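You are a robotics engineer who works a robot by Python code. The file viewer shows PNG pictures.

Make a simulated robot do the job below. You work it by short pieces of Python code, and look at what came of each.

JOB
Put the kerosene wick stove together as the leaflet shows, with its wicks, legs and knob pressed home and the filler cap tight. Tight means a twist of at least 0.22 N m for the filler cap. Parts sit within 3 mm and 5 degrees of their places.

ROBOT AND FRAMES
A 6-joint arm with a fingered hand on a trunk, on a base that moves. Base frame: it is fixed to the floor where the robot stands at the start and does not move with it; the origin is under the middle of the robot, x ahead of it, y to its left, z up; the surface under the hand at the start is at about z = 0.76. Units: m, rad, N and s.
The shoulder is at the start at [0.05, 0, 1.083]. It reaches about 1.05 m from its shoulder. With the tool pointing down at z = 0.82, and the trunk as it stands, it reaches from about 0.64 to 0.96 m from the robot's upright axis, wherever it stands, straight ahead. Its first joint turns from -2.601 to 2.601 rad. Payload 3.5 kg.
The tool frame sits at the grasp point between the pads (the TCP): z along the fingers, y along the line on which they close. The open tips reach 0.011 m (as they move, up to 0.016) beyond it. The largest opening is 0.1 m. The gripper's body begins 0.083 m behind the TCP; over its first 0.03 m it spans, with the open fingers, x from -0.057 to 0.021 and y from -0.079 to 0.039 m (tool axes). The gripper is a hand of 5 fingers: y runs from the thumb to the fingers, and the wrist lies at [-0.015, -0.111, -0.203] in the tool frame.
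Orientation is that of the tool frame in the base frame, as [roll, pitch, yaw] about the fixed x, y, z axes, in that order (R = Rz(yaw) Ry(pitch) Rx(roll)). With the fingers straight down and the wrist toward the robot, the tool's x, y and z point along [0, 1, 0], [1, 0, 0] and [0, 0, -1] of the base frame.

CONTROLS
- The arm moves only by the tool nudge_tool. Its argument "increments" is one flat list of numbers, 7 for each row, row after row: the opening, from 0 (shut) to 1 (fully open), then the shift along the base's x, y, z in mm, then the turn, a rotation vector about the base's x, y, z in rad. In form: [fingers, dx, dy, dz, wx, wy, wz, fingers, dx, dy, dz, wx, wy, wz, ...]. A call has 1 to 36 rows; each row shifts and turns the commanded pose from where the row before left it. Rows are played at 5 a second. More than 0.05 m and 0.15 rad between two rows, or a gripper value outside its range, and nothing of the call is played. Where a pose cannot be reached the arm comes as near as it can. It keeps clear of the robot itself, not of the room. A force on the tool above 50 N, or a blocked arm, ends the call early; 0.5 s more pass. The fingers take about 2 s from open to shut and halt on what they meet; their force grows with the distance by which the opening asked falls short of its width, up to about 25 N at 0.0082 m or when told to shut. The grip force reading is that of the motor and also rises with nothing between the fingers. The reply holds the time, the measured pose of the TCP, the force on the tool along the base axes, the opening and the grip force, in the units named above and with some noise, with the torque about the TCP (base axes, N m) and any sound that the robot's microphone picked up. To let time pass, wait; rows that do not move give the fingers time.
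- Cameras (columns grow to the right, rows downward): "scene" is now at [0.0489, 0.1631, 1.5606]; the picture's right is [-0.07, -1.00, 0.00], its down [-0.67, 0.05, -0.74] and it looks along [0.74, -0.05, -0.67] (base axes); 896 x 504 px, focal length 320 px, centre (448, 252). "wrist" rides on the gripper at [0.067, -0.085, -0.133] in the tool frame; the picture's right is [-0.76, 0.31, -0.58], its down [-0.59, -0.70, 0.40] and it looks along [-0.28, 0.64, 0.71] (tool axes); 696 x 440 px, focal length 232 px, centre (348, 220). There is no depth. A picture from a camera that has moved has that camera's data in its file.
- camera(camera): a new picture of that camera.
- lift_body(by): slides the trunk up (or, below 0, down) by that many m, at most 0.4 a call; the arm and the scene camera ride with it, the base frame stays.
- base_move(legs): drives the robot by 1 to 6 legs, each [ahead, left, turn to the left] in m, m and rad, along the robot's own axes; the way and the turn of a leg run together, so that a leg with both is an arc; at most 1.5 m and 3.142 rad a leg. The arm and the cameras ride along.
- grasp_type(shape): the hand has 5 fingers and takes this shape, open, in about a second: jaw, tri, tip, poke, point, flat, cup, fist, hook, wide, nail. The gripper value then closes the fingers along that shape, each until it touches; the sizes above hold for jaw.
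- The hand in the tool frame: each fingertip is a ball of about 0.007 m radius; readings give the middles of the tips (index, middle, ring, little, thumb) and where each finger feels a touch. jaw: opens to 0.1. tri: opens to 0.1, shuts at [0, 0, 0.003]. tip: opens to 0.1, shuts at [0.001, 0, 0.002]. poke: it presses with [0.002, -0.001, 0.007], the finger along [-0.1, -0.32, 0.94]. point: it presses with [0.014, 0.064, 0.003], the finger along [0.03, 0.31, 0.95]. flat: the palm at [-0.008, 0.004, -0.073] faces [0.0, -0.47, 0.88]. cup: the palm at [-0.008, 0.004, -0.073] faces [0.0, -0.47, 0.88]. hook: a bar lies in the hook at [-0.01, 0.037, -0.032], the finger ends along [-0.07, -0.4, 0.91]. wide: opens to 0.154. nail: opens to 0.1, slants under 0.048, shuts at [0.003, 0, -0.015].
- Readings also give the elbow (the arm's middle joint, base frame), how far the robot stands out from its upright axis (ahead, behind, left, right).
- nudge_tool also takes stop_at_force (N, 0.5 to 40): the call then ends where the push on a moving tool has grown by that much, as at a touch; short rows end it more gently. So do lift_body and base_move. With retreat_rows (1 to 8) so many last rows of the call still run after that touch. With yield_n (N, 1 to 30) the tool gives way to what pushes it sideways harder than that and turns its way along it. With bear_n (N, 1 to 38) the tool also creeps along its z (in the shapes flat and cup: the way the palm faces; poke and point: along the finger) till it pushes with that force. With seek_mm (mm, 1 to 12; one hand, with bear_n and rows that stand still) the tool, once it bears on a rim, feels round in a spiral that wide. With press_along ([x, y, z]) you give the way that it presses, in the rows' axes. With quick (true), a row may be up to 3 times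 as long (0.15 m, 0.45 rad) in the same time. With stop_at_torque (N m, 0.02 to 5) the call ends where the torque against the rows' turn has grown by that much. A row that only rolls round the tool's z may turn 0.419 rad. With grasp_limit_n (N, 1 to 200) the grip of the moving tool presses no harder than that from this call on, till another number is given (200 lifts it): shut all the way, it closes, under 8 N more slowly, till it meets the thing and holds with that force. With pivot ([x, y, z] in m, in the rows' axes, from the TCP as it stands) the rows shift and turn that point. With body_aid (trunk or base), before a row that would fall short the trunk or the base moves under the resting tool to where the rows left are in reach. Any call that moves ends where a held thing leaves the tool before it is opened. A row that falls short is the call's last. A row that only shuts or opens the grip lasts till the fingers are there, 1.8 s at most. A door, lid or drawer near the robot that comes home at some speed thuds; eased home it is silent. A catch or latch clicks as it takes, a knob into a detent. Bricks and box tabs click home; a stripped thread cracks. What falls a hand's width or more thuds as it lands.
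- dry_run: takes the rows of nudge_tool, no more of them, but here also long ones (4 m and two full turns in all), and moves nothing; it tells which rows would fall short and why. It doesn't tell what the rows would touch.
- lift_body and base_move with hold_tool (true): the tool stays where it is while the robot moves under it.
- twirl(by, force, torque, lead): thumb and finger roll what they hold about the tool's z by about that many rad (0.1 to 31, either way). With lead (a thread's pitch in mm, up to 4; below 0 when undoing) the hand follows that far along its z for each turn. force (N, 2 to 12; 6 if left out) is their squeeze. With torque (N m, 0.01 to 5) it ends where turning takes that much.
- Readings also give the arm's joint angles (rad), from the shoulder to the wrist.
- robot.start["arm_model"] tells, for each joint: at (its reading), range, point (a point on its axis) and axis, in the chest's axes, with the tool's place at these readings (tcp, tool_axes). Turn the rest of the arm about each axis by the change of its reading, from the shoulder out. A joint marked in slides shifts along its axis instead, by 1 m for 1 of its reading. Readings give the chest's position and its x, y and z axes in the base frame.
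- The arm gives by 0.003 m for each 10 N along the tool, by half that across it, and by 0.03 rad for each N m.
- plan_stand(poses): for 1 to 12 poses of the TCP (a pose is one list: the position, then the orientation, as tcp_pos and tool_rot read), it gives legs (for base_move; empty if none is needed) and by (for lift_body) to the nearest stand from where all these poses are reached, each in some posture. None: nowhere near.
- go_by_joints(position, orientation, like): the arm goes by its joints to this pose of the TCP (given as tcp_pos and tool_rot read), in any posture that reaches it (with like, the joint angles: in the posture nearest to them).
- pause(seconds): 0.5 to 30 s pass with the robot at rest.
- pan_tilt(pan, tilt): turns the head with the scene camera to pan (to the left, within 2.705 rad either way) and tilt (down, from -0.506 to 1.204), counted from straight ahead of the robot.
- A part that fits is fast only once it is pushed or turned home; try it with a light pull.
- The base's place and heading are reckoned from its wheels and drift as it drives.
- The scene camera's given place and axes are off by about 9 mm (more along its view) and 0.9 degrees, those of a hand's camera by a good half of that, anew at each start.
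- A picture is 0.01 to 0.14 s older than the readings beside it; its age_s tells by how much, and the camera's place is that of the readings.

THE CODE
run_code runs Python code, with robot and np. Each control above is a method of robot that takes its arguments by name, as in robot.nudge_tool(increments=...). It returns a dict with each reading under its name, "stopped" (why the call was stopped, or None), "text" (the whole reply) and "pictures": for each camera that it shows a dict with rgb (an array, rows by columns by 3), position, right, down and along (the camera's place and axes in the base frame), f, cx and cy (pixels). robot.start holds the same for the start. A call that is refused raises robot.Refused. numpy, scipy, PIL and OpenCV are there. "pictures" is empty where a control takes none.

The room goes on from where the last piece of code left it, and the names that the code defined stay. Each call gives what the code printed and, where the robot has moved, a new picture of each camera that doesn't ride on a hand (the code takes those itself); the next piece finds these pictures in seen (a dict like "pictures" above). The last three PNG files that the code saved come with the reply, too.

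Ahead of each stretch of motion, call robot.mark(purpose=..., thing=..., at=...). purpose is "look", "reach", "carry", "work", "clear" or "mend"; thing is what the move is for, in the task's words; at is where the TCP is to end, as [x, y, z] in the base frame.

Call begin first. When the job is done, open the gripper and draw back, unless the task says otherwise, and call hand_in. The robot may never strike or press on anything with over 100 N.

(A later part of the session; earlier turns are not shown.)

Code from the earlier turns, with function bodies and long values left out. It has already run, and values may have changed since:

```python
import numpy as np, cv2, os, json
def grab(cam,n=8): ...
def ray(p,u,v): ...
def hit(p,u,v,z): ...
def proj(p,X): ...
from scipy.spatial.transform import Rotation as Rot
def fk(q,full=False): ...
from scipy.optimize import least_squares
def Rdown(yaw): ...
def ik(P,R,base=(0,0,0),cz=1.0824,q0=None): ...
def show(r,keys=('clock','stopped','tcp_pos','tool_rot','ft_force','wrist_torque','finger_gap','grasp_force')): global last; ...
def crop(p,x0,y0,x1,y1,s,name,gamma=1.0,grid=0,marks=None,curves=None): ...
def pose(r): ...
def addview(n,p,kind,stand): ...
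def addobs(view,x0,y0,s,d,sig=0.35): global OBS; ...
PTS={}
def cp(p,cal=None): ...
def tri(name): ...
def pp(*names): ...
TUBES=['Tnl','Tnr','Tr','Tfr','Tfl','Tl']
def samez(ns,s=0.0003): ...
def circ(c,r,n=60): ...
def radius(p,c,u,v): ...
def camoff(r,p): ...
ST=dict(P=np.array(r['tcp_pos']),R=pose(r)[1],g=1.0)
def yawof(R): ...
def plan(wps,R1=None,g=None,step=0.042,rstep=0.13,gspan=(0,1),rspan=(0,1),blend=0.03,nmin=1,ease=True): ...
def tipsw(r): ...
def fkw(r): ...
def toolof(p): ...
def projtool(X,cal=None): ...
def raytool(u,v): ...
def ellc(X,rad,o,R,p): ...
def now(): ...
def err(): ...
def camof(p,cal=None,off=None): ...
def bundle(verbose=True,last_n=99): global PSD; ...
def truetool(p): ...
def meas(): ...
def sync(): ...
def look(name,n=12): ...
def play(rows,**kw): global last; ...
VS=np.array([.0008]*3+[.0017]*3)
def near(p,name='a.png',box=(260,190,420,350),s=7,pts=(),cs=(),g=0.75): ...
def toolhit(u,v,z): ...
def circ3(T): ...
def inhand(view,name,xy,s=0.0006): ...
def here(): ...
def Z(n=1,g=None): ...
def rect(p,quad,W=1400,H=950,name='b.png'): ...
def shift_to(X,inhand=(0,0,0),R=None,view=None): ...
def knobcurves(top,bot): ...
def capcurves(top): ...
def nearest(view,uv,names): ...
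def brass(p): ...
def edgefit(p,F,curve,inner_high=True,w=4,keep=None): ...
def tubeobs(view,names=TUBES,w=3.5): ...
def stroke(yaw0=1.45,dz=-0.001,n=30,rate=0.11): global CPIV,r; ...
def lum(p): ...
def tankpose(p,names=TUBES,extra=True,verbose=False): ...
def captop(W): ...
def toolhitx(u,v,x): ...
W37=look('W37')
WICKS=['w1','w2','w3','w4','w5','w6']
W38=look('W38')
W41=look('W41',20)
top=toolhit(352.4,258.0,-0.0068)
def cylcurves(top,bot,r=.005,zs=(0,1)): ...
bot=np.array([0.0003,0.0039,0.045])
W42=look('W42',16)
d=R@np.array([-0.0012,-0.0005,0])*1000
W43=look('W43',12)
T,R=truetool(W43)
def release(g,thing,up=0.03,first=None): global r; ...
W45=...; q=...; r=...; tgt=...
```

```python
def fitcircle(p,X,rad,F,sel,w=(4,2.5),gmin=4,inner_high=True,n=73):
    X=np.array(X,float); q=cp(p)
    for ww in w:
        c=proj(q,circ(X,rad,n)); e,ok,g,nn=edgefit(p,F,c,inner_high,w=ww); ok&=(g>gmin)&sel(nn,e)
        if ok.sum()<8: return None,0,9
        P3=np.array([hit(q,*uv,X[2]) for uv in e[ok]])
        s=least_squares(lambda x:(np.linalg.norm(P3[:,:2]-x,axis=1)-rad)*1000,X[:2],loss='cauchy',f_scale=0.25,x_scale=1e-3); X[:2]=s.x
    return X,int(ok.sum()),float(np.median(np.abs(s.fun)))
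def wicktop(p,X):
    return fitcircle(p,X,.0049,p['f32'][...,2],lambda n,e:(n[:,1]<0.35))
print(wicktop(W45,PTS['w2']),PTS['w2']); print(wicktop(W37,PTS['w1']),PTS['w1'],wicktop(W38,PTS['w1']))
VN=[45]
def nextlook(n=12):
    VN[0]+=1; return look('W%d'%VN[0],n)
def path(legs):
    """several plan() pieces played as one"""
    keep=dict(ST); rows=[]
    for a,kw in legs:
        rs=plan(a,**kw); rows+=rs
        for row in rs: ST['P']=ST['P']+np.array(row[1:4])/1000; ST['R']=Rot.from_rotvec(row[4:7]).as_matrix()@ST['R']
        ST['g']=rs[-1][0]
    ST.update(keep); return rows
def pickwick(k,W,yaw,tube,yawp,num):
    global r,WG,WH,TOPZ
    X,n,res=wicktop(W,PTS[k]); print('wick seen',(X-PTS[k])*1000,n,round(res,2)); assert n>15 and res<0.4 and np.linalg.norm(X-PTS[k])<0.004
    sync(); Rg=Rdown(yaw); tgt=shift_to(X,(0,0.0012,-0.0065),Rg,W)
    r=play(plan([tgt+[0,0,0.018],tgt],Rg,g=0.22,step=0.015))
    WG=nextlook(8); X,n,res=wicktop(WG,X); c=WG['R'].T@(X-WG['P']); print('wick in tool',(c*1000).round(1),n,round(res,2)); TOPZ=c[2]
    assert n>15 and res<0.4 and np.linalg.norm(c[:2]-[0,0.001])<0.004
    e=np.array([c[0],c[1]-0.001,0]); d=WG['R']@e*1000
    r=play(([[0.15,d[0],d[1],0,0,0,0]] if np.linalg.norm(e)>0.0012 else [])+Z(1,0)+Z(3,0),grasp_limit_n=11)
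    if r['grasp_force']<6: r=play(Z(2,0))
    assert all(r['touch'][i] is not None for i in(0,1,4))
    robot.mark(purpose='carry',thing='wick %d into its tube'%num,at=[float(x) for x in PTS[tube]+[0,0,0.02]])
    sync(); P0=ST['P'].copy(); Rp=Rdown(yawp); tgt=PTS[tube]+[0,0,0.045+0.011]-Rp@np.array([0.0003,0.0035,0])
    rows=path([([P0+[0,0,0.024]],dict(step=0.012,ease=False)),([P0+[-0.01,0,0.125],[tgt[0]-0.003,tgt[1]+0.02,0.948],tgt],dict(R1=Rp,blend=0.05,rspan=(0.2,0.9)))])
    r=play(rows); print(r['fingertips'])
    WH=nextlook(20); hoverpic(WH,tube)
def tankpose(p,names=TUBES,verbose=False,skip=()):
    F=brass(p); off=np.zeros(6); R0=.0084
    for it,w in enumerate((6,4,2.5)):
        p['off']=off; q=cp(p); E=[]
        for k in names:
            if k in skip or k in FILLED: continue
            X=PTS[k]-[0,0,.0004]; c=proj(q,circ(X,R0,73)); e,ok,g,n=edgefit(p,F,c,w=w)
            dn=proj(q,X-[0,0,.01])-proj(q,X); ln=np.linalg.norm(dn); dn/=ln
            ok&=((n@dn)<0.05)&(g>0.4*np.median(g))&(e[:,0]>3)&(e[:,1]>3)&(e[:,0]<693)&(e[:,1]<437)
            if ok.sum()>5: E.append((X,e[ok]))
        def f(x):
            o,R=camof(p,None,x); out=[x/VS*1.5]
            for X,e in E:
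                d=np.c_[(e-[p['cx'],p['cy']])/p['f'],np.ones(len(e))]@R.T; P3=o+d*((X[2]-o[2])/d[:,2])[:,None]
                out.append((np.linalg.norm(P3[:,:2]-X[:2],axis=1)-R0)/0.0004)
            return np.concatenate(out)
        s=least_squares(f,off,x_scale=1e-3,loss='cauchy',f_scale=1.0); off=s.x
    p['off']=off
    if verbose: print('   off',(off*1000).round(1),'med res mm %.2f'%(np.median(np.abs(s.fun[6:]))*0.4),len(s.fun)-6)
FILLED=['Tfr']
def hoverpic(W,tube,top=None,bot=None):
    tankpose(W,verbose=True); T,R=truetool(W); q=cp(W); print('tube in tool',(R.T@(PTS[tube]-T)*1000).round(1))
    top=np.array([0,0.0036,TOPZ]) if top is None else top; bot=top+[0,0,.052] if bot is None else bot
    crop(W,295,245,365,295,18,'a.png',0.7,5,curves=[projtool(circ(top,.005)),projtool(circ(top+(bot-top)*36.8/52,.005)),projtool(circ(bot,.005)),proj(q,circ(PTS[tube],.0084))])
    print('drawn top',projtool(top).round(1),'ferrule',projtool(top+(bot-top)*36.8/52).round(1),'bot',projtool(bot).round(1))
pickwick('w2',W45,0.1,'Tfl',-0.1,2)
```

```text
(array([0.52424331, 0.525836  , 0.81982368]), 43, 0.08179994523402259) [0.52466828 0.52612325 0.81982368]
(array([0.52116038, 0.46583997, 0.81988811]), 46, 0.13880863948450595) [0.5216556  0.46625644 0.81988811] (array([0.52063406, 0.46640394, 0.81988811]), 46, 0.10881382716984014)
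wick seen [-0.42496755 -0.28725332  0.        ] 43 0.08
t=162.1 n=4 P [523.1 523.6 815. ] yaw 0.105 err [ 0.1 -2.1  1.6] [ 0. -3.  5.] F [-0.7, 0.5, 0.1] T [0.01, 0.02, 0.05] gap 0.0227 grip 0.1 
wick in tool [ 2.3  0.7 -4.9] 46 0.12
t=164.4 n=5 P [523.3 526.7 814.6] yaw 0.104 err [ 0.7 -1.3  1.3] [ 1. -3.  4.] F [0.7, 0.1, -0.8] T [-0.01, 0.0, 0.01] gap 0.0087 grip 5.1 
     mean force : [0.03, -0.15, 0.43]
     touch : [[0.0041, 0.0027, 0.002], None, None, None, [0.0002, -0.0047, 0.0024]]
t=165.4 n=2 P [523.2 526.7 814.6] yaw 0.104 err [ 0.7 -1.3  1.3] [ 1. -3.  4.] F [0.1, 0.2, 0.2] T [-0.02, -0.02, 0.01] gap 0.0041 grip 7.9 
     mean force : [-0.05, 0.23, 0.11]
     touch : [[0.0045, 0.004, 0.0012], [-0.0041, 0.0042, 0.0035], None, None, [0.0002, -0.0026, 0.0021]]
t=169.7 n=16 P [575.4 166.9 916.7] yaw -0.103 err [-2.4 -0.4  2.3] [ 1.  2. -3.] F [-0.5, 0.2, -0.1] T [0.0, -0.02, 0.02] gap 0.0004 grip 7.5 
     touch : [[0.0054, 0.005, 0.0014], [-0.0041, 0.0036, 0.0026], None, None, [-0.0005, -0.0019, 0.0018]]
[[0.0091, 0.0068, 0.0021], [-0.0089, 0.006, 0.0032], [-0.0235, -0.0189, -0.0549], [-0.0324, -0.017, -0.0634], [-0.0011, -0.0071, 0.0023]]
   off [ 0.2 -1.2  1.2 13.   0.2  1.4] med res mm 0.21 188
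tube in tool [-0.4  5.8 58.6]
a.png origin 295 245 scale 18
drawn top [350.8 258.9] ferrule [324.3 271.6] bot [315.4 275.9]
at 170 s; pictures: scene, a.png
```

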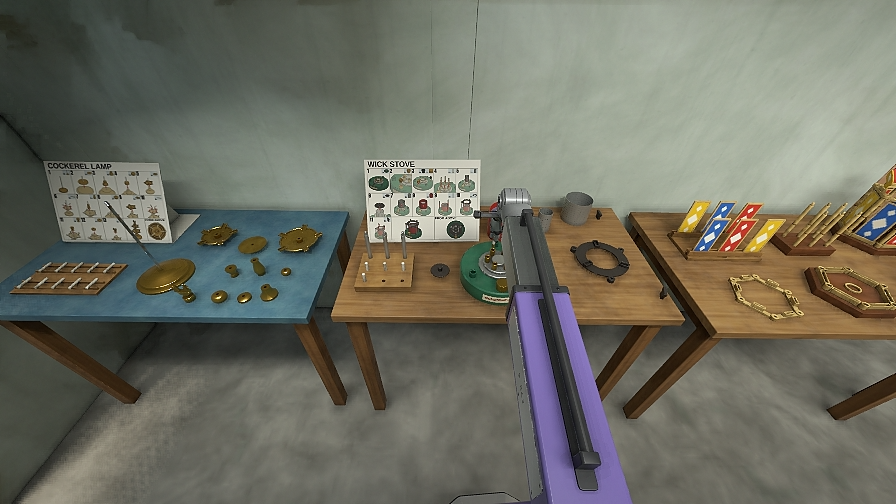

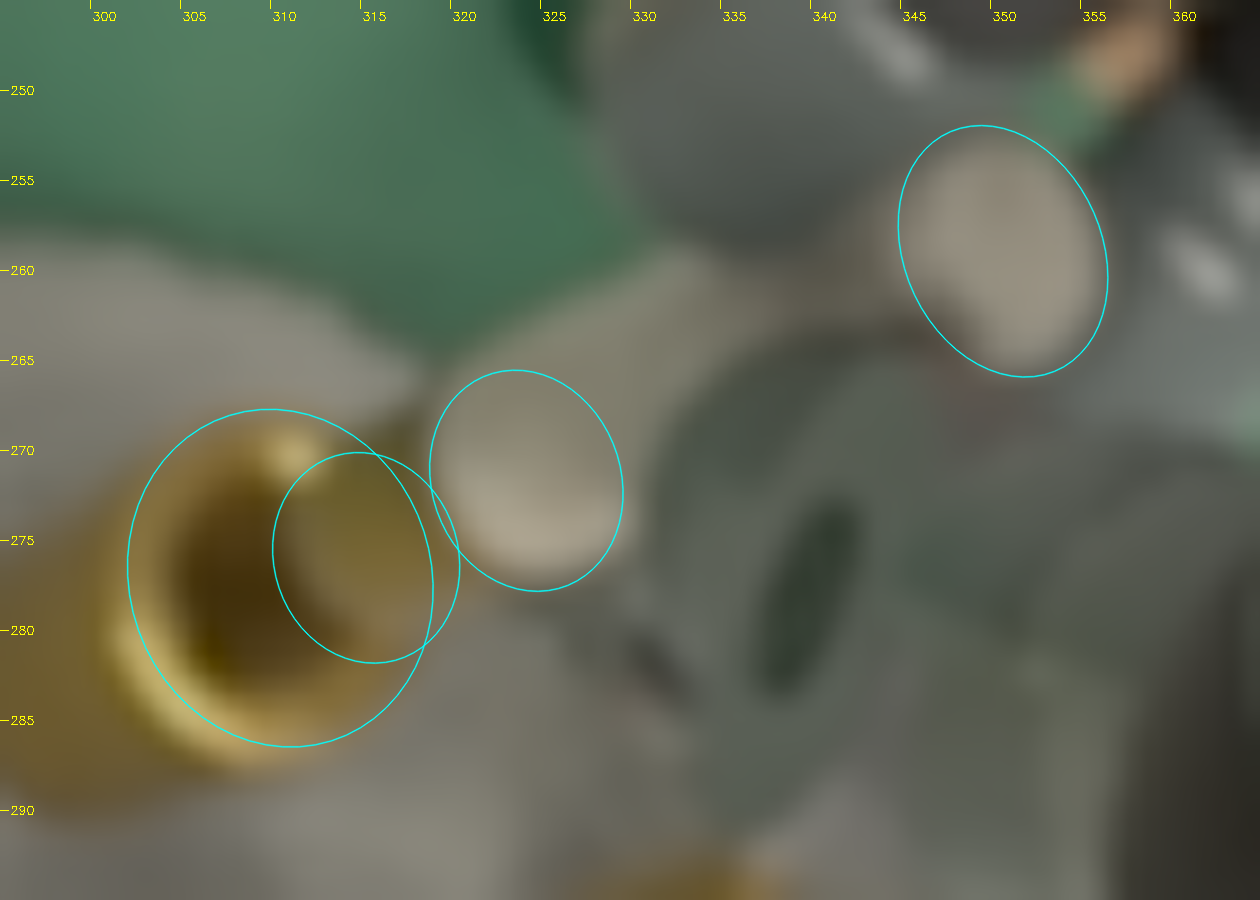

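```python
def insertwick(W,tube,tube_uv,bot_uv,num,zb=None):
    global r
    P,R=W['P'],W['R']; zt=P[2]-PTS[tube][2]; zb=TOPZ+0.052 if zb is None else zb
    t=toolhit(*tube_uv,zt); b=toolhit(*bot_uv,zb); print('tube',(t*1000).round(1),'by reading',(R.T@(PTS[tube]-P)*1000).round(1),'tip',(b*1000).round(1))
    d=R@(t-b)*1000; h=-d[2]
    robot.mark(purpose='work',thing='press wick %d home'%num,at=[float(x) for x in P+d/1000-[0,0,0.026]])
    sync(); P0=ST['P'].copy()
    r=play([[0,d[0]*0.6,d[1]*0.6,-(h-4)*0.5,0,0,0],[0,d[0]*0.4,d[1]*0.4,-(h-4)*0.5,0,0,0]])
    W2_=nextlook(10); e=(P+R@(t-b))-W2_['P']; print('   left to go',(e*1000).round(1))
    q=cp(W2_); crop(W2_,295,245,365,295,10,'b.png',0.7,5,curves=[projtool(circ(b,.005)),projtool(circ(b+W2_['R'].T@e,.0084))])
    e=e*1000; e[:2]*=(0.8 if np.linalg.norm(e[:2])>0.8 else 0)
    r=play([[0,e[0],e[1],-1.5,0,0,0]]+[[0,0,0,(e[2]+1.5-29.5)/9,0,0,0]]*9,stop_at_force=9,grasp_limit_n=13)
    depth=(P+R@(t-b))[2]-meas()[0][2]; print('   depth %.1f'%(depth*1000),'heard',r.get('heard'))
    W3_=nextlook(8); crop(W3_,295,240,370,295,10,'c.png',0.7,10)
    return 'snap' in str(r.get('heard')) and depth>0.023
ok=insertwick(WH,'Tfl',(309.4,277.7),(315.6,275.2),2); print(ok)
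```

```text
tube [ 0.5  4.4 58.3] by reading [ 0.9  6.  58.3] tip [ 0.1  4.2 47.1]
t=170.5 n=2 P [576.1 168.  907.6] yaw -0.101 err [ 0.6  0.7 -1.9] [0. 1. 2.] F [0.1, -0.1, -0.1] T [-0.01, -0.01, -0.02] gap 0.0004 grip 7.9 
     touch : [[0.005, 0.0055, 0.0022], [-0.0043, 0.004, 0.0024], None, None, [-0.0007, -0.002, 0.0019]]
   left to go [-0.6 -0.7 -2.1]
b.png origin 295 245 scale 10
t=173.0 n=10 P [577.1 167.8 879.1] yaw -0.102 err [2.  1.  1.1] [ 1. -1.  1.] F [-4.4, 1.5, 3.6] T [-0.01, -0.01, 0.03] gap 0.0 grip 13.3 
     touch : [[0.0061, 0.0061, 0.0006], [-0.0047, 0.0043, -0.0008], None, None, [-0.0014, 0.0008, 0.0024]]
     heard : snap
   depth 26.5 heard snap
c.png origin 295 240 scale 10
True
at 173 s; pictures: scene, b.png, c.png
```

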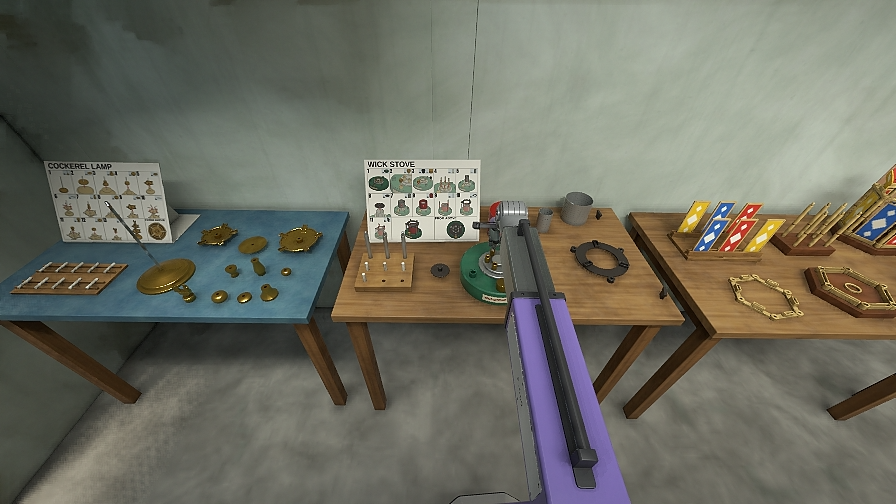

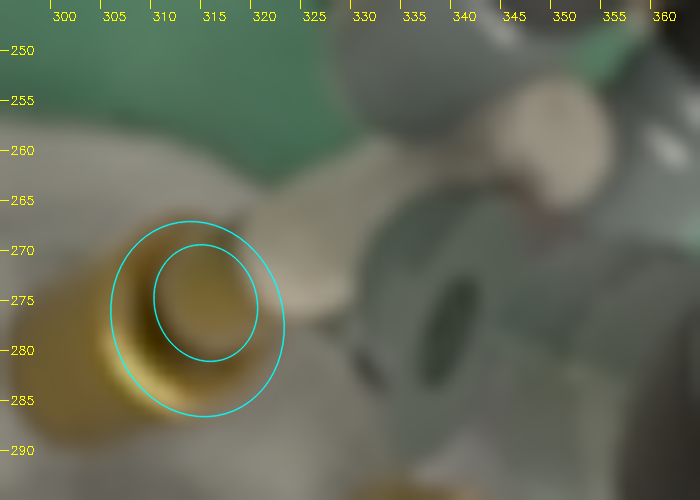

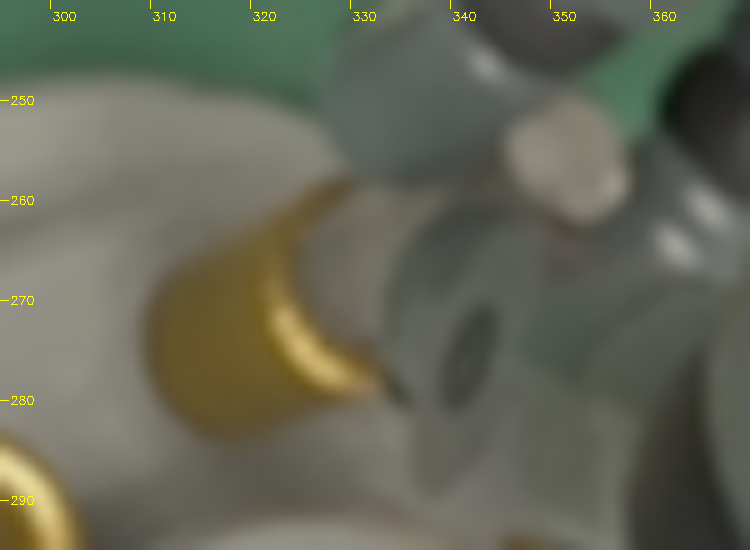

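```python
import inspect
def afterwick(tube,num):
    global r
    FILLED.append(tube); release(0.2,'wick %d'%num,0.025)
    W=nextlook(8); q=cp(W); X,n,res=wicktop(W,PTS[tube]+[0,0,.0265]); print('   placed top off',None if X is None else ((X-PTS[tube])*1000).round(1),n,round(res,2))
    crop(W,280,235,375,305,8,'c.png',0.7,10,curves=[proj(q,circ(PTS[tube],.0085)),proj(q,circ(PTS[tube]+[0,0,.0265],.005))])
def towick(k,yaw,num):
    global r
    robot.mark(purpose='reach',thing='wick %d'%num,at=[float(x) for x in PTS[k]-[0,0,0.006]])
    tgt=PTS[k]+[0,0,0.026]; P0=ST['P']
    wp=[[P0[0]-0.01,P0[1]+0.07,0.925],[0.525,tgt[1]-0.04,0.88],tgt] if tgt[0]<0.55 else [[P0[0]-0.01,P0[1]+0.07,0.925],[0.53,tgt[1]-0.015,0.865],tgt]
    r=play(plan(wp,Rdown(yaw),g=0.22,blend=0.07,rspan=(0.05,0.8)))
    return nextlook()
afterwick('Tfl',2)
W=towick('w3',0.2,3)
pickwick('w3',W,0.2,'Tr',-0.1,3)
```

```text
t=176.1 n=3 P [577.6 167.  901.4] yaw -0.102 err [ 0.5 -0.7 -2.6] [-2.  0. -1.] F [-0.3, 0.4, 1.5] T [-0.01, 0.01, 0.02] gap 0.0188 grip 0.0 
   placed top off [-0.1 -1.3 26.5] 46 0.2
c.png origin 280 235 scale 8
t=179.1 n=13 P [527.8 582.8 842.5] yaw 0.199 err [ 0.  -3.2 -3.3] [-5. -4. -1.] F [0.6, 0.0, -0.1] T [-0.02, 0.01, -0.01] gap 0.0195 grip 0.1 
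wick seen [-0.11057628 -0.24312696  0.        ] 47 0.08
t=180.0 n=2 P [526.1 586.5 814. ] yaw 0.199 err [-0.4  1.   0.7] [ 5.  6. -1.] F [-0.1, -0.8, -0.2] T [0.01, 0.04, 0.0] gap 0.0195 grip 0.0 
wick in tool [-1.5  1.2 -5.9] 46 0.21
t=182.3 n=5 P [527.5 585.1 814. ] yaw 0.199 err [0.5 1.1 0.7] [ 6.  5. -1.] F [-0.1, 0.1, 0.3] T [0.0, 0.0, 0.01] gap 0.0027 grip 8.0 
     mean force : [-0.32, -0.06, 0.07]
     touch : [[0.0045, 0.0047, 0.0023], [-0.0038, 0.0046, 0.0034], None, None, [0.0012, -0.0028, 0.0034]]
t=186.7 n=19 P [538.7 114.7 915.1] yaw -0.096 err [-1.   2.4  0.5] [-3. -4.  4.] F [0.5, 0.0, -0.3] T [-0.01, -0.03, -0.02] gap 0.0001 grip 10.8 
     touch : [[0.0056, 0.006, 0.002], [-0.004, 0.0039, 0.0036], None, None, [0.0, -0.0023, 0.0018]]
[[0.0085, 0.007, 0.0026], [-0.0089, 0.0051, 0.0026], [-0.0223, -0.0203, -0.0556], [-0.0321, -0.017, -0.0634], [0.0003, -0.007, 0.0018]]
   off [-0.4 -0.2  0.4 -0.4  0.1 -0.2] med res mm 0.19 151
tube in tool [-1.6  4.8 56.9]
a.png origin 295 245 scale 18
drawn top [351.6 258.5] ferrule [324.9 271.3] bot [315.9 275.6]
at 187 s; pictures: scene, c.png, a.png
```

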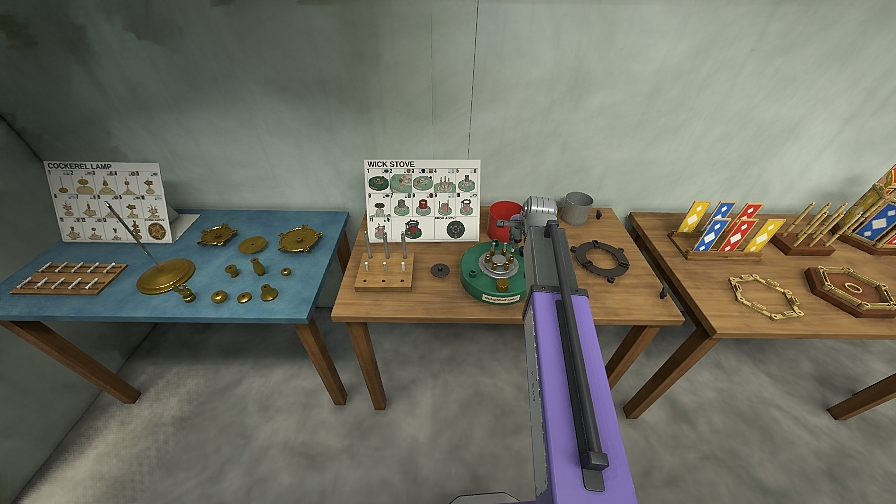

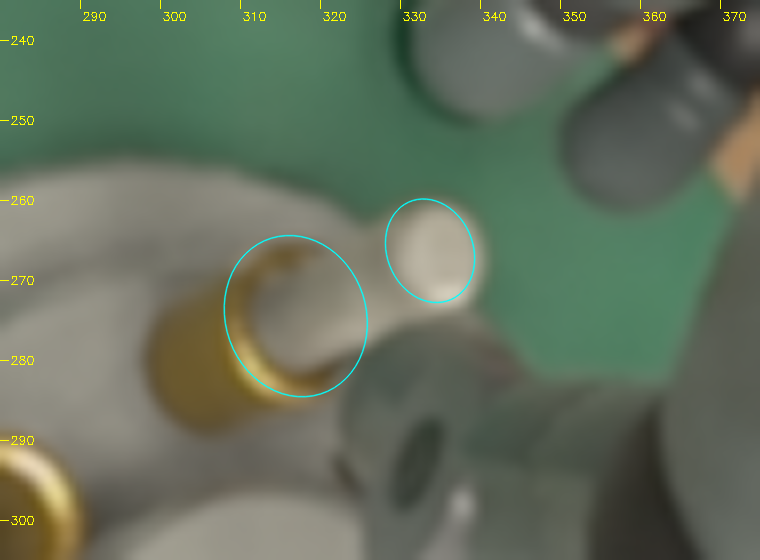

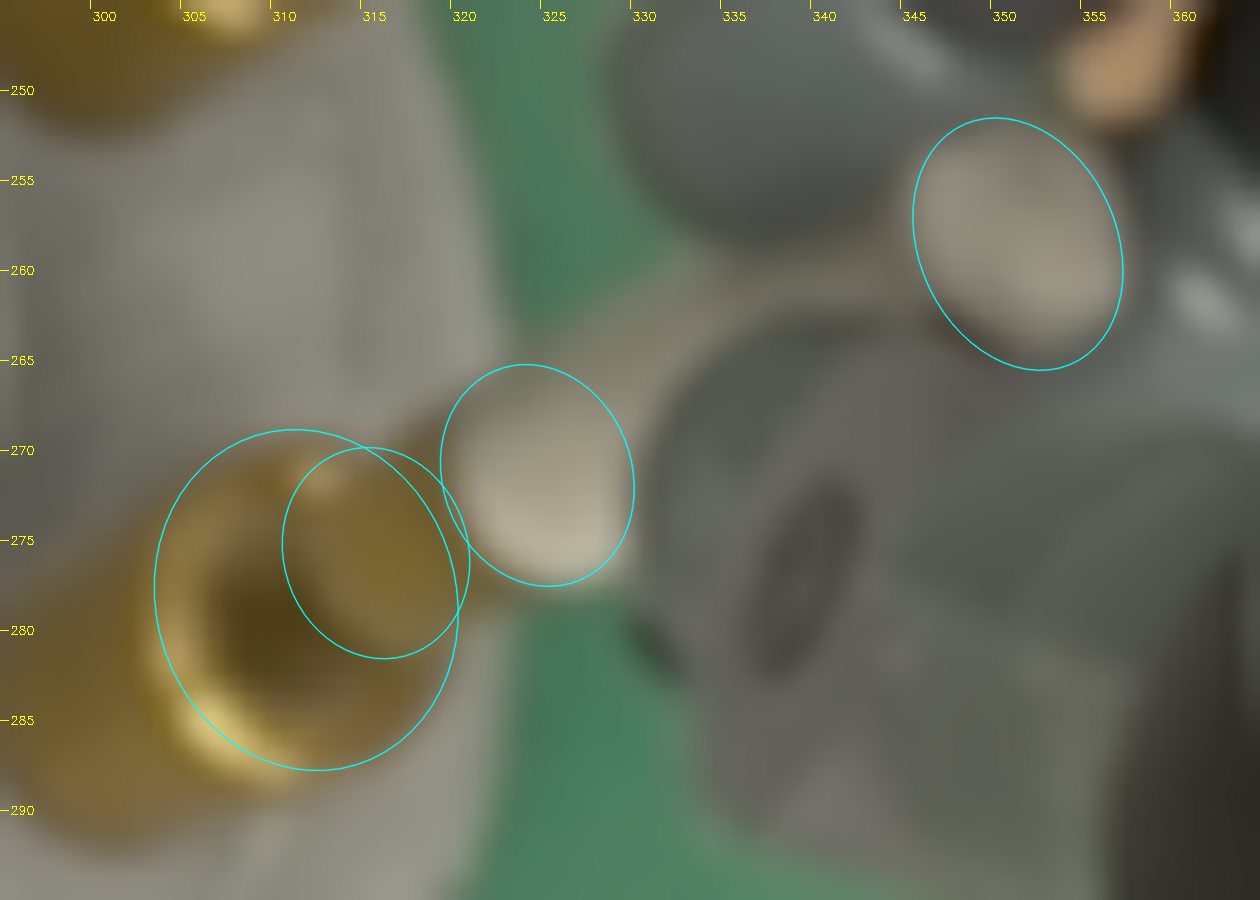

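```python
def insertwick(W,tube,tube_uv,bot_uv,num,zb=None):
    global r
    P,R=W['P'],W['R']; zt=P[2]-PTS[tube][2]; zb=TOPZ+0.052 if zb is None else zb
    t=toolhit(*tube_uv,zt); b=toolhit(*bot_uv,zb); print('tube',(t*1000).round(1),'by reading',(R.T@(PTS[tube]-P)*1000).round(1),'tip',(b*1000).round(1))
    d=R@(t-b)*1000; h=-d[2]
    robot.mark(purpose='work',thing='press wick %d home'%num,at=[float(x) for x in P+d/1000-[0,0,0.026]])
    sync(); P0=ST['P'].copy()
    r=play([[0,d[0]*0.6,d[1]*0.6,-(h-5)*0.5,0,0,0],[0,d[0]*0.4,d[1]*0.4,-(h-5)*0.5,0,0,0]])
    e=((P+R@(t-b))-meas()[0])*1000; print('   left to go',e.round(1))
    e[:2]*=(0.8 if np.linalg.norm(e[:2])>0.8 else 0)
    r=play([[0,e[0],e[1],-1.5,0,0,0]]+[[0,0,0,(e[2]+1.5-29.5)/9,0,0,0]]*9,stop_at_force=9)
    depth=(P+R@(t-b))[2]-meas()[0][2]; print('   depth %.1f'%(depth*1000),'heard',r.get('heard'))
    W3_=nextlook(8); crop(W3_,295,240,370,295,10,'b.png',0.7,10)
    return 'snap' in str(r.get('heard')) and depth>0.023
ok=insertwick(WH,'Tr',(311.3,279.2),(316.5,275.3),3)
if ok:
    afterwick('Tr',3)
    W=towick('w4',-0.75,4)
    crop(W,0,0,696,440,2,'a.png',0.8,50,marks=[proj(cp(W),PTS[k]) for k in WICKS[3:]+['L1','L2','L3']])
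```

```text
tube [-1.1  3.4 56.5] by reading [-1.9  4.5 56.5] tip [-0.3  4.2 46.1]
t=187.3 n=2 P [538.4 113.  908.8] yaw -0.096 err [ 0.5 -0.9 -0.9] [-1.  0.  0.] F [0.2, -0.4, 0.9] T [0.01, 0.0, -0.02] gap 0.0001 grip 11.2 
     touch : [[0.0043, 0.0063, 0.0015], [-0.0034, 0.004, 0.0029], None, None, [-0.0002, -0.002, 0.0013]]
   left to go [-0.5  0.9 -4.1]
t=189.1 n=10 P [537.6 112.6 897.8] yaw -0.096 err [ 0.2 -2.1 21.6] [-1.  0.  0.] F [-0.3, -0.5, 0.2] T [0.02, -0.03, -0.01] gap 0.0002 grip 11.2 STOP stopped in row 7: the force on the tool changed by as much as was asked; the commanded pose now lies on the row's line, as far along as the tool got
     touch : [[0.0041, 0.006, 0.0023], [-0.0048, 0.0035, 0.0014], None, None, [0.0008, -0.0011, 0.0021]]
     stopped in row 7 : the force on the tool changed by as much as was asked; the commanded pose now lies on the row's line, as far along as the tool got
   depth 6.9 heard None
b.png origin 295 240 scale 10
at 189 s; pictures: scene, b.png
```

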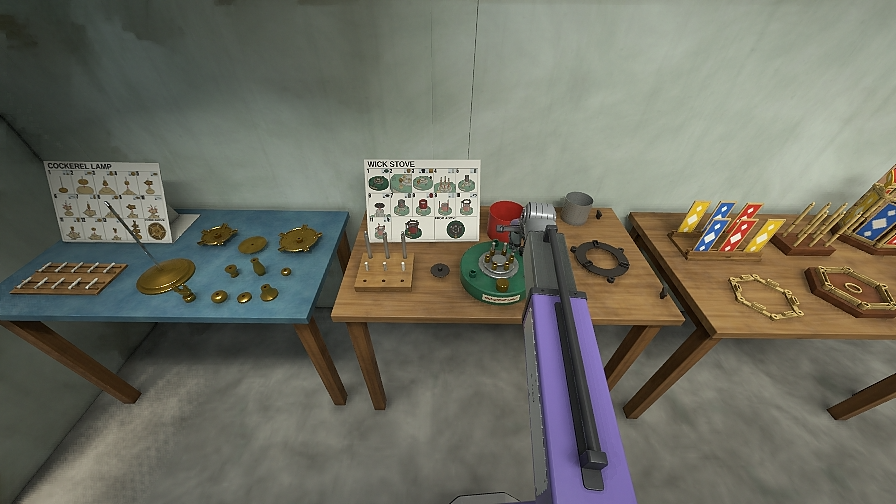

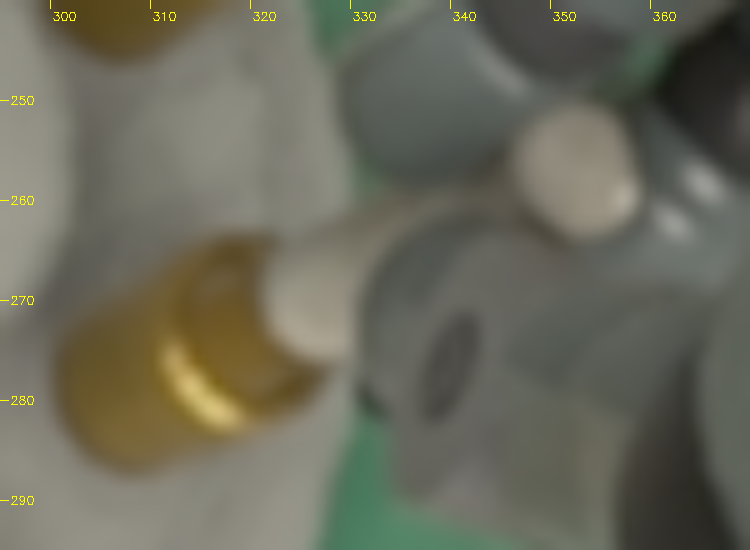

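```python
r=play([[0,0,0,-3,0,0,0]]*8,stop_at_force=9)
depth=PTS['Tr'][2]-(meas()[0][2]-0.045); print('depth',depth*1000,r.get('heard'))
W=nextlook(8); crop(W,295,240,370,295,10,'b.png',0.7,10)
ok='snap' in str(r.get('heard'))
if ok:
    afterwick('Tr',3)
    W=towick('w4',-0.75,4)
    crop(W,0,0,696,440,2,'a.png',0.8,50,marks=[proj(cp(W),PTS[k]) for k in WICKS[3:]+['L1','L2','L3']])
```

```text
t=191.3 n=8 P [536.6 112.2 876.4] yaw -0.095 err [-1.1 -0.3  2.6] [ 2. -3.  1.] F [1.3, 0.0, 7.5] T [0.0, -0.01, 0.04] gap 0.0006 grip 10.8 
     touch : [[0.0053, 0.0069, 0.0026], [-0.0041, 0.0044, 0.0029], None, None, [0.0011, -0.0008, 0.0007]]
     heard : snap
depth 27.222590677916546 snap
b.png origin 295 240 scale 10
t=193.5 n=3 P [536.9 111.5 899.5] yaw -0.097 err [ 0.3 -0.7 -1.9] [-0.  3. -3.] F [-0.1, 0.9, 0.2] T [-0.02, -0.01, 0.0] gap 0.0207 grip 0.0 
   placed top off [ 0.3 -1.  26.5] 46 0.23
c.png origin 280 235 scale 8
t=196.6 n=11 P [570.9 463.7 844. ] yaw -0.756 err [-0.3  0.2 -1.8] [ 2.  1. -6.] F [0.0, 0.3, -0.2] T [0.0, -0.01, 0.02] gap 0.0218 grip 0.1 
a.png origin 0 0 scale 2
at 197 s; pictures: scene, b.png, c.png, a.png
```

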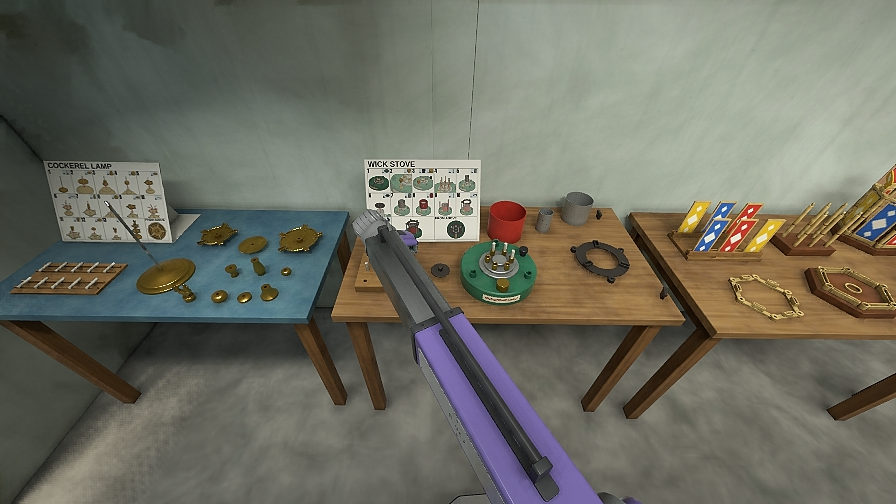

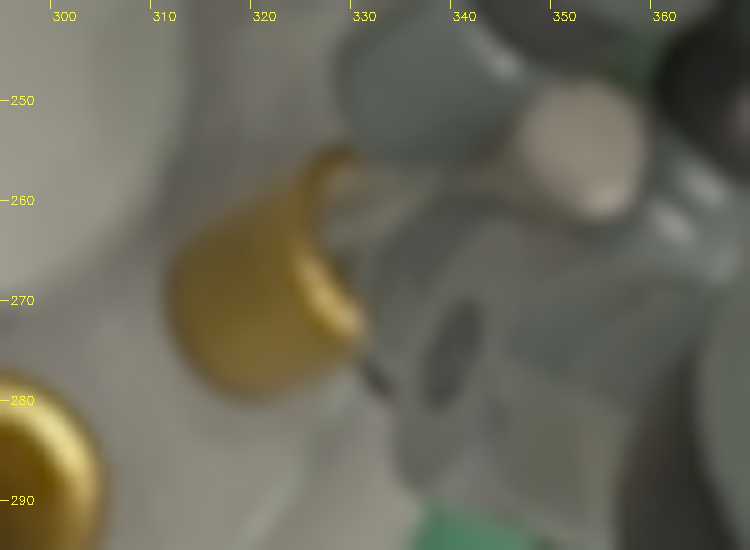

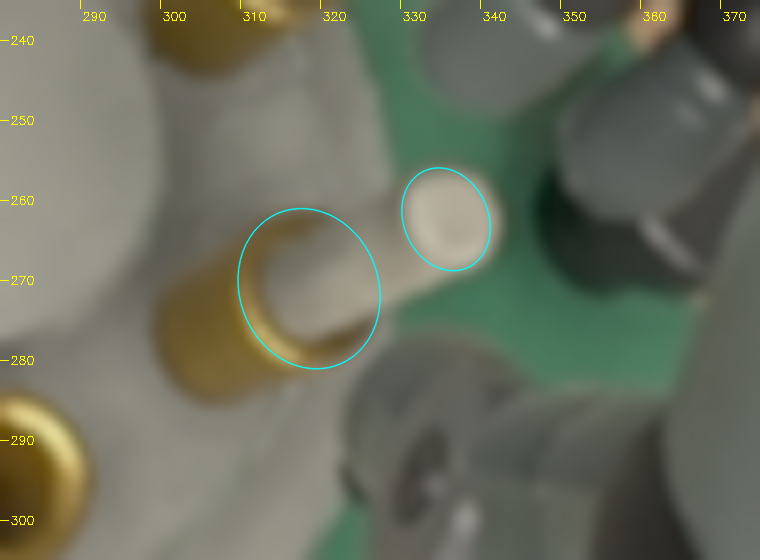

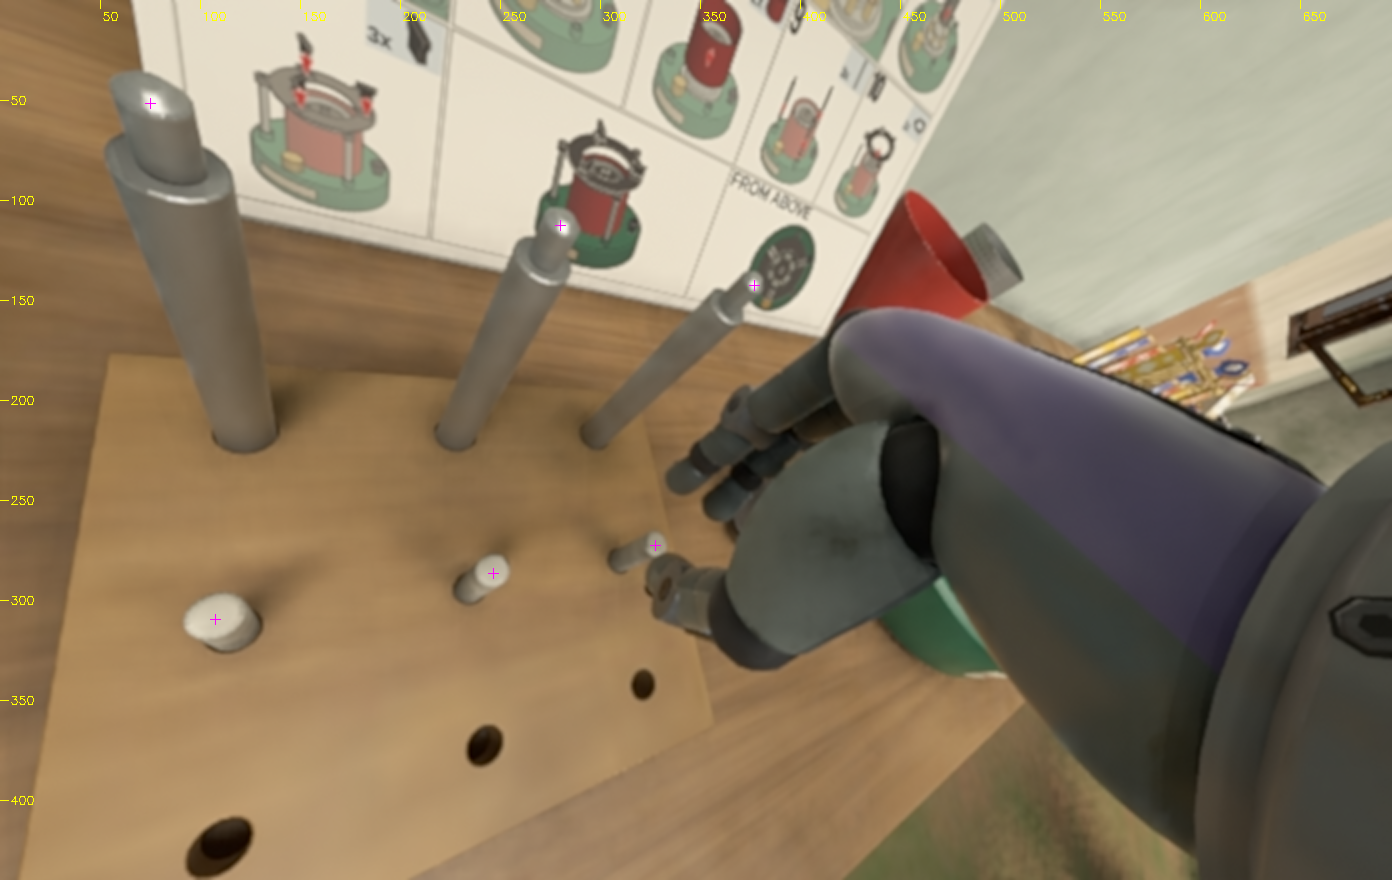

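```python
WLEG=W
pickwick('w4',W,-0.75,'Tl',0.15,4)
```

```text
wick seen [ 0.02438455 -0.2507123   0.        ] 47 0.1
t=197.7 n=4 P [570.6 463.4 814.4] yaw -0.747 err [ 0.2 -0.7  1. ] [-0.  4.  3.] F [-1.2, 0.6, 0.8] T [0.02, 0.04, -0.01] gap 0.0218 grip 0.0 
wick in tool [ 1.5  2.2 -5.5] 26 0.28
t=200.0 n=5 P [572.7 464.4 814. ] yaw -0.747 err [0.4 0.1 0.7] [1. 4. 3.] F [-1.3, 0.4, -0.7] T [-0.01, -0.01, 0.02] gap 0.0022 grip 7.9 
     mean force : [0.11, -0.05, 0.38]
     touch : [[0.0036, 0.0017, 0.001], [-0.0058, 0.0047, 0.0024], None, None, [0.0, -0.0012, 0.0016]]
t=204.3 n=15 P [543.6 188.5 911.7] yaw 0.149 err [-2.3  0.2 -2.7] [ 0. -2. -1.] F [-0.3, 0.3, -0.4] T [0.0, 0.01, -0.03] gap 0.0 grip 11.0 
     touch : [[0.0035, 0.0033, -0.0007], [-0.0062, 0.0068, 0.0028], None, None, [0.0001, 0.0005, 0.002]]
[[0.008, 0.0026, 0.0014], [-0.0093, 0.007, 0.0032], [-0.0231, -0.0198, -0.0546], [-0.0319, -0.0176, -0.0614], [0.0024, -0.0046, 0.0009]]
   off [-1.6  1.   2.3  0.3  0.2  0.4] med res mm 0.21 108
tube in tool [-1.6  7.  55.6]
a.png origin 295 245 scale 18
drawn top [351.3 258.6] ferrule [324.7 271.4] bot [315.7 275.7]
at 204 s; pictures: scene, a.png
```

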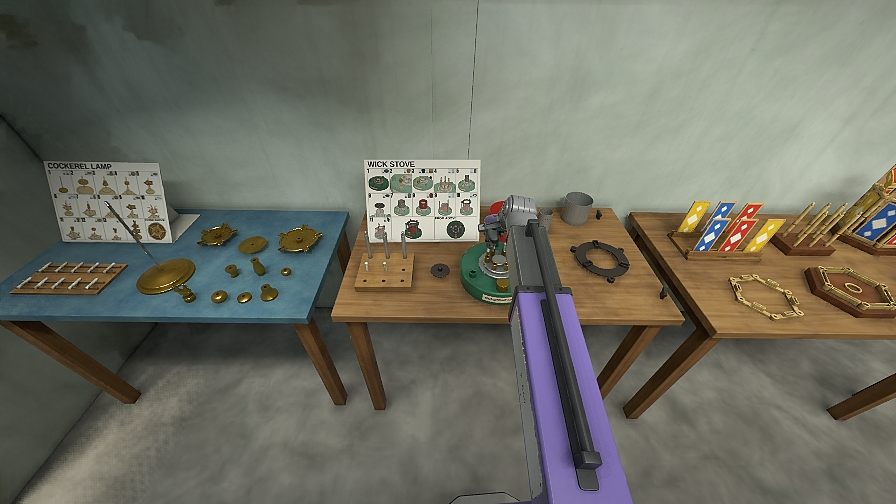

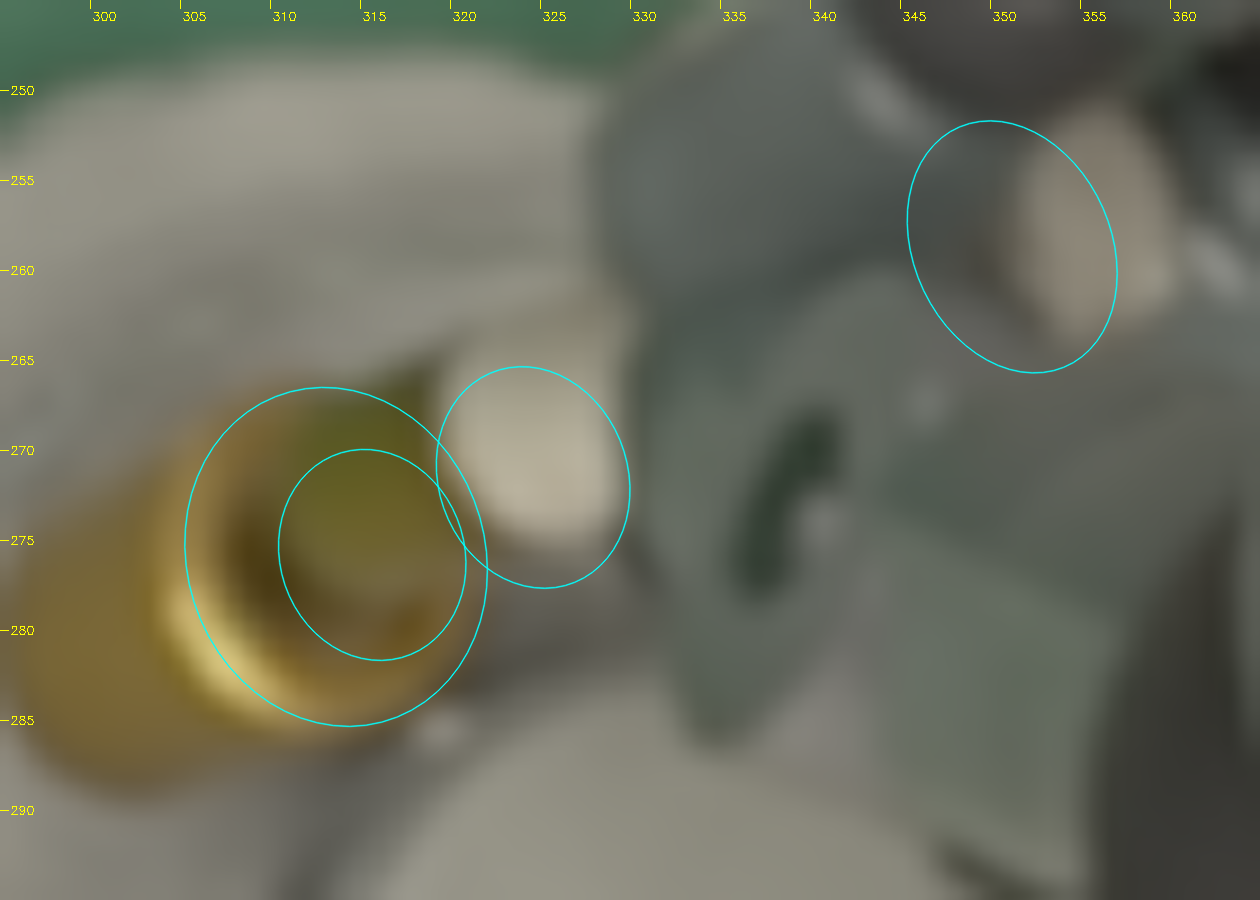

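```python
def insertwick(W,tube,tube_uv,bot_uv,num,top_uv=None):
    global r
    P,R=W['P'],W['R']; zt=P[2]-PTS[tube][2]; zb=TOPZ+0.052
    t=toolhit(*tube_uv,zt); b=toolhit(*bot_uv,zb); print('tube',(t*1000).round(1),'by reading',(R.T@(PTS[tube]-P)*1000).round(1),'tip',(b*1000).round(1))
    Rn=R
    if top_uv is not None:
        tp=toolhit(*top_uv,TOPZ); ax=R@(b-tp); ax/=np.linalg.norm(ax); rv=np.cross(ax,[0,0,-1.]); print('top',(tp*1000).round(1),'lean deg %.1f'%np.degrees(np.linalg.norm(rv)))
        if np.linalg.norm(rv)>0.02: Rn=Rot.from_rotvec(rv*0.85).as_matrix()@R
    Pg=P+R@t-Rn@b; d=(Pg-P)*1000; h=-d[2]; rv=Rot.from_matrix(Rn@R.T).as_rotvec()
    robot.mark(purpose='work',thing='press wick %d home'%num,at=[float(x) for x in Pg-[0,0,0.026]])
    sync()
    r=play([[0,d[0]*0.6,d[1]*0.6,-(h-5)*0.5,*(rv*0.6)],[0,d[0]*0.4,d[1]*0.4,-(h-5)*0.5,*(rv*0.4)]])
    Pm,Rm=meas(); e=(P+R@t-(Pm+Rm@b))*1000; print('   left to go',e.round(1))
    W2_=nextlook(10); crop(W2_,295,245,365,295,10,'a.png',0.7,5)
    e[:2]*=(0.8 if np.linalg.norm(e[:2])>0.8 else 0)
    r=play([[0,e[0],e[1],-1.5,0,0,0]]+[[0,0,0,(e[2]+1.5-29.5)/9,0,0,0]]*9,stop_at_force=9)
    depth=Pg[2]-meas()[0][2]; heard=str(r.get('heard')); print('   depth %.1f'%(depth*1000),'heard',heard)
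    if 'snap' not in heard and depth>0.005 and abs(r['ft_force'][2])<4:
        n=int(np.ceil((0.0305-depth)/0.003)); r=play([[0,0,0,-(30.5-depth*1000)/n,0,0,0]]*n,stop_at_force=9)
        depth=Pg[2]-meas()[0][2]; heard=str(r.get('heard')); print('   depth %.1f'%(depth*1000),'heard',heard)
    W3_=nextlook(8); crop(W3_,295,240,370,295,10,'b.png',0.7,10)
    return 'snap' in heard and depth>0.023
ok=insertwick(WH,'Tl',(312.4,276.3),(315.7,272.6),4,top_uv=(354.8,257.5))
if ok:
    afterwick('Tl',4)
    W=towick('w5',-0.75,5)
    pickwick('w5',W,-0.75,'Tnr',0.15,5)
```

```text
tube [ 0.2  4.7 53.3] by reading [-0.2  5.6 53.3] tip [ 1.2  6.  46.5]
top [-2.3  6.1 -5.5] lean deg 3.8
t=205.2 n=2 P [543.6 190.3 909.8] yaw 0.150 err [ 1.4  0.3 -0.2] [1. 5. 1.] F [-0.9, -1.3, 0.2] T [-0.02, -0.02, 0.0] gap 0.0 grip 7.8 
     touch : [None, [-0.0049, 0.0081, 0.0013], None, None, [0.0036, 0.0007, 0.0006]]
   left to go [-1.2 -0.4 -4.8]
a.png origin 295 245 scale 10
t=207.8 n=10 P [542.  188.9 880.4] yaw 0.150 err [ 0.8 -0.7  4.7] [1. 2. 1.] F [-3.6, -1.1, 5.5] T [0.02, 0.03, -0.04] gap 0.0 grip 10.6 
     touch : [None, [-0.0041, 0.007, -0.0041], None, None, [0.0026, 0.0016, 0.0015]]
   depth 24.6 heard None
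b.png origin 295 240 scale 10
at 208 s; pictures: scene, a.png, b.png
```

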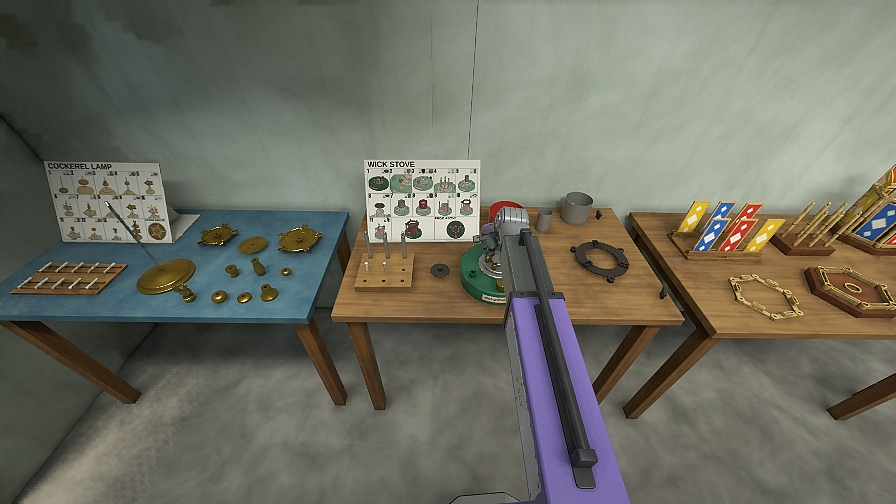

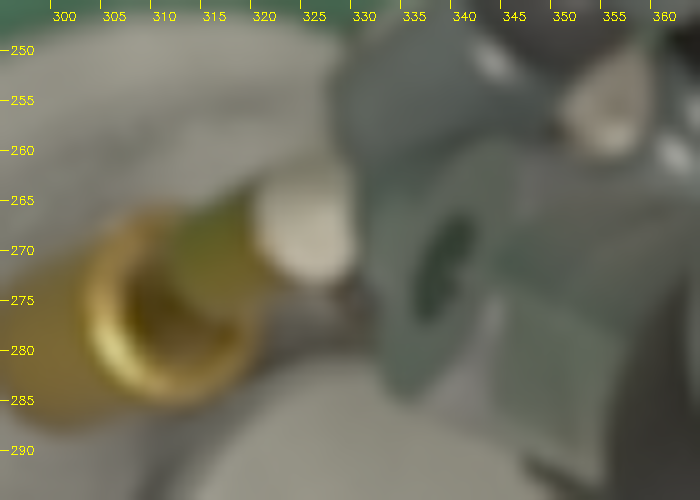

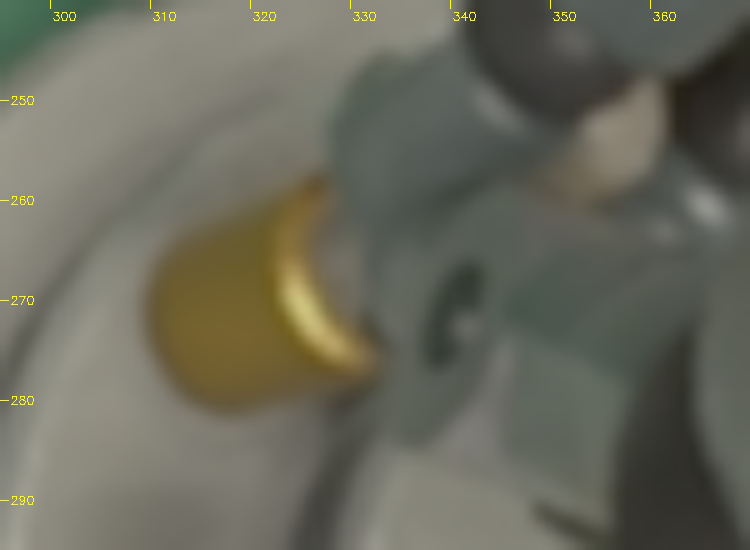

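```python
r=play([[0,-0.5,-0.2,-1.5,0,0,0]]*3+Z(1),stop_at_force=8); print(r['fingertips'])
W=nextlook(8); crop(W,295,240,370,295,10,'b.png',0.7,10)
ok='snap' in str(r.get('heard'))
if ok: afterwick('Tl',4)
```

```text
t=208.7 n=4 P [541.  188.3 876.3] yaw 0.150 err [ 1.4 -0.7  5.2] [1. 3. 1.] F [-1.3, -1.0, 5.4] T [0.03, 0.0, 0.02] gap 0.0 grip 11.0 
     touch : [None, [-0.0047, 0.0055, -0.0049], None, None, [0.0013, 0.0016, 0.0006]]
     heard : snap
[[0.0076, 0.002, -0.0001], [-0.0089, 0.0017, 0.0028], [-0.0231, -0.0198, -0.0546], [-0.0319, -0.0176, -0.0614], [0.0007, -0.0012, 0.0012]]
b.png origin 295 240 scale 10
t=211.4 n=3 P [540.1 188.  899. ] yaw 0.151 err [-0.9 -0.3 -2.3] [-1.  1.  1.] F [-0.8, 0.0, 0.0] T [-0.02, 0.01, 0.03] gap 0.0181 grip 0.1 
   placed top off [ 0.2 -0.5 26.5] 46 0.21
c.png origin 280 235 scale 8
at 211 s; pictures: scene, b.png, c.png
```

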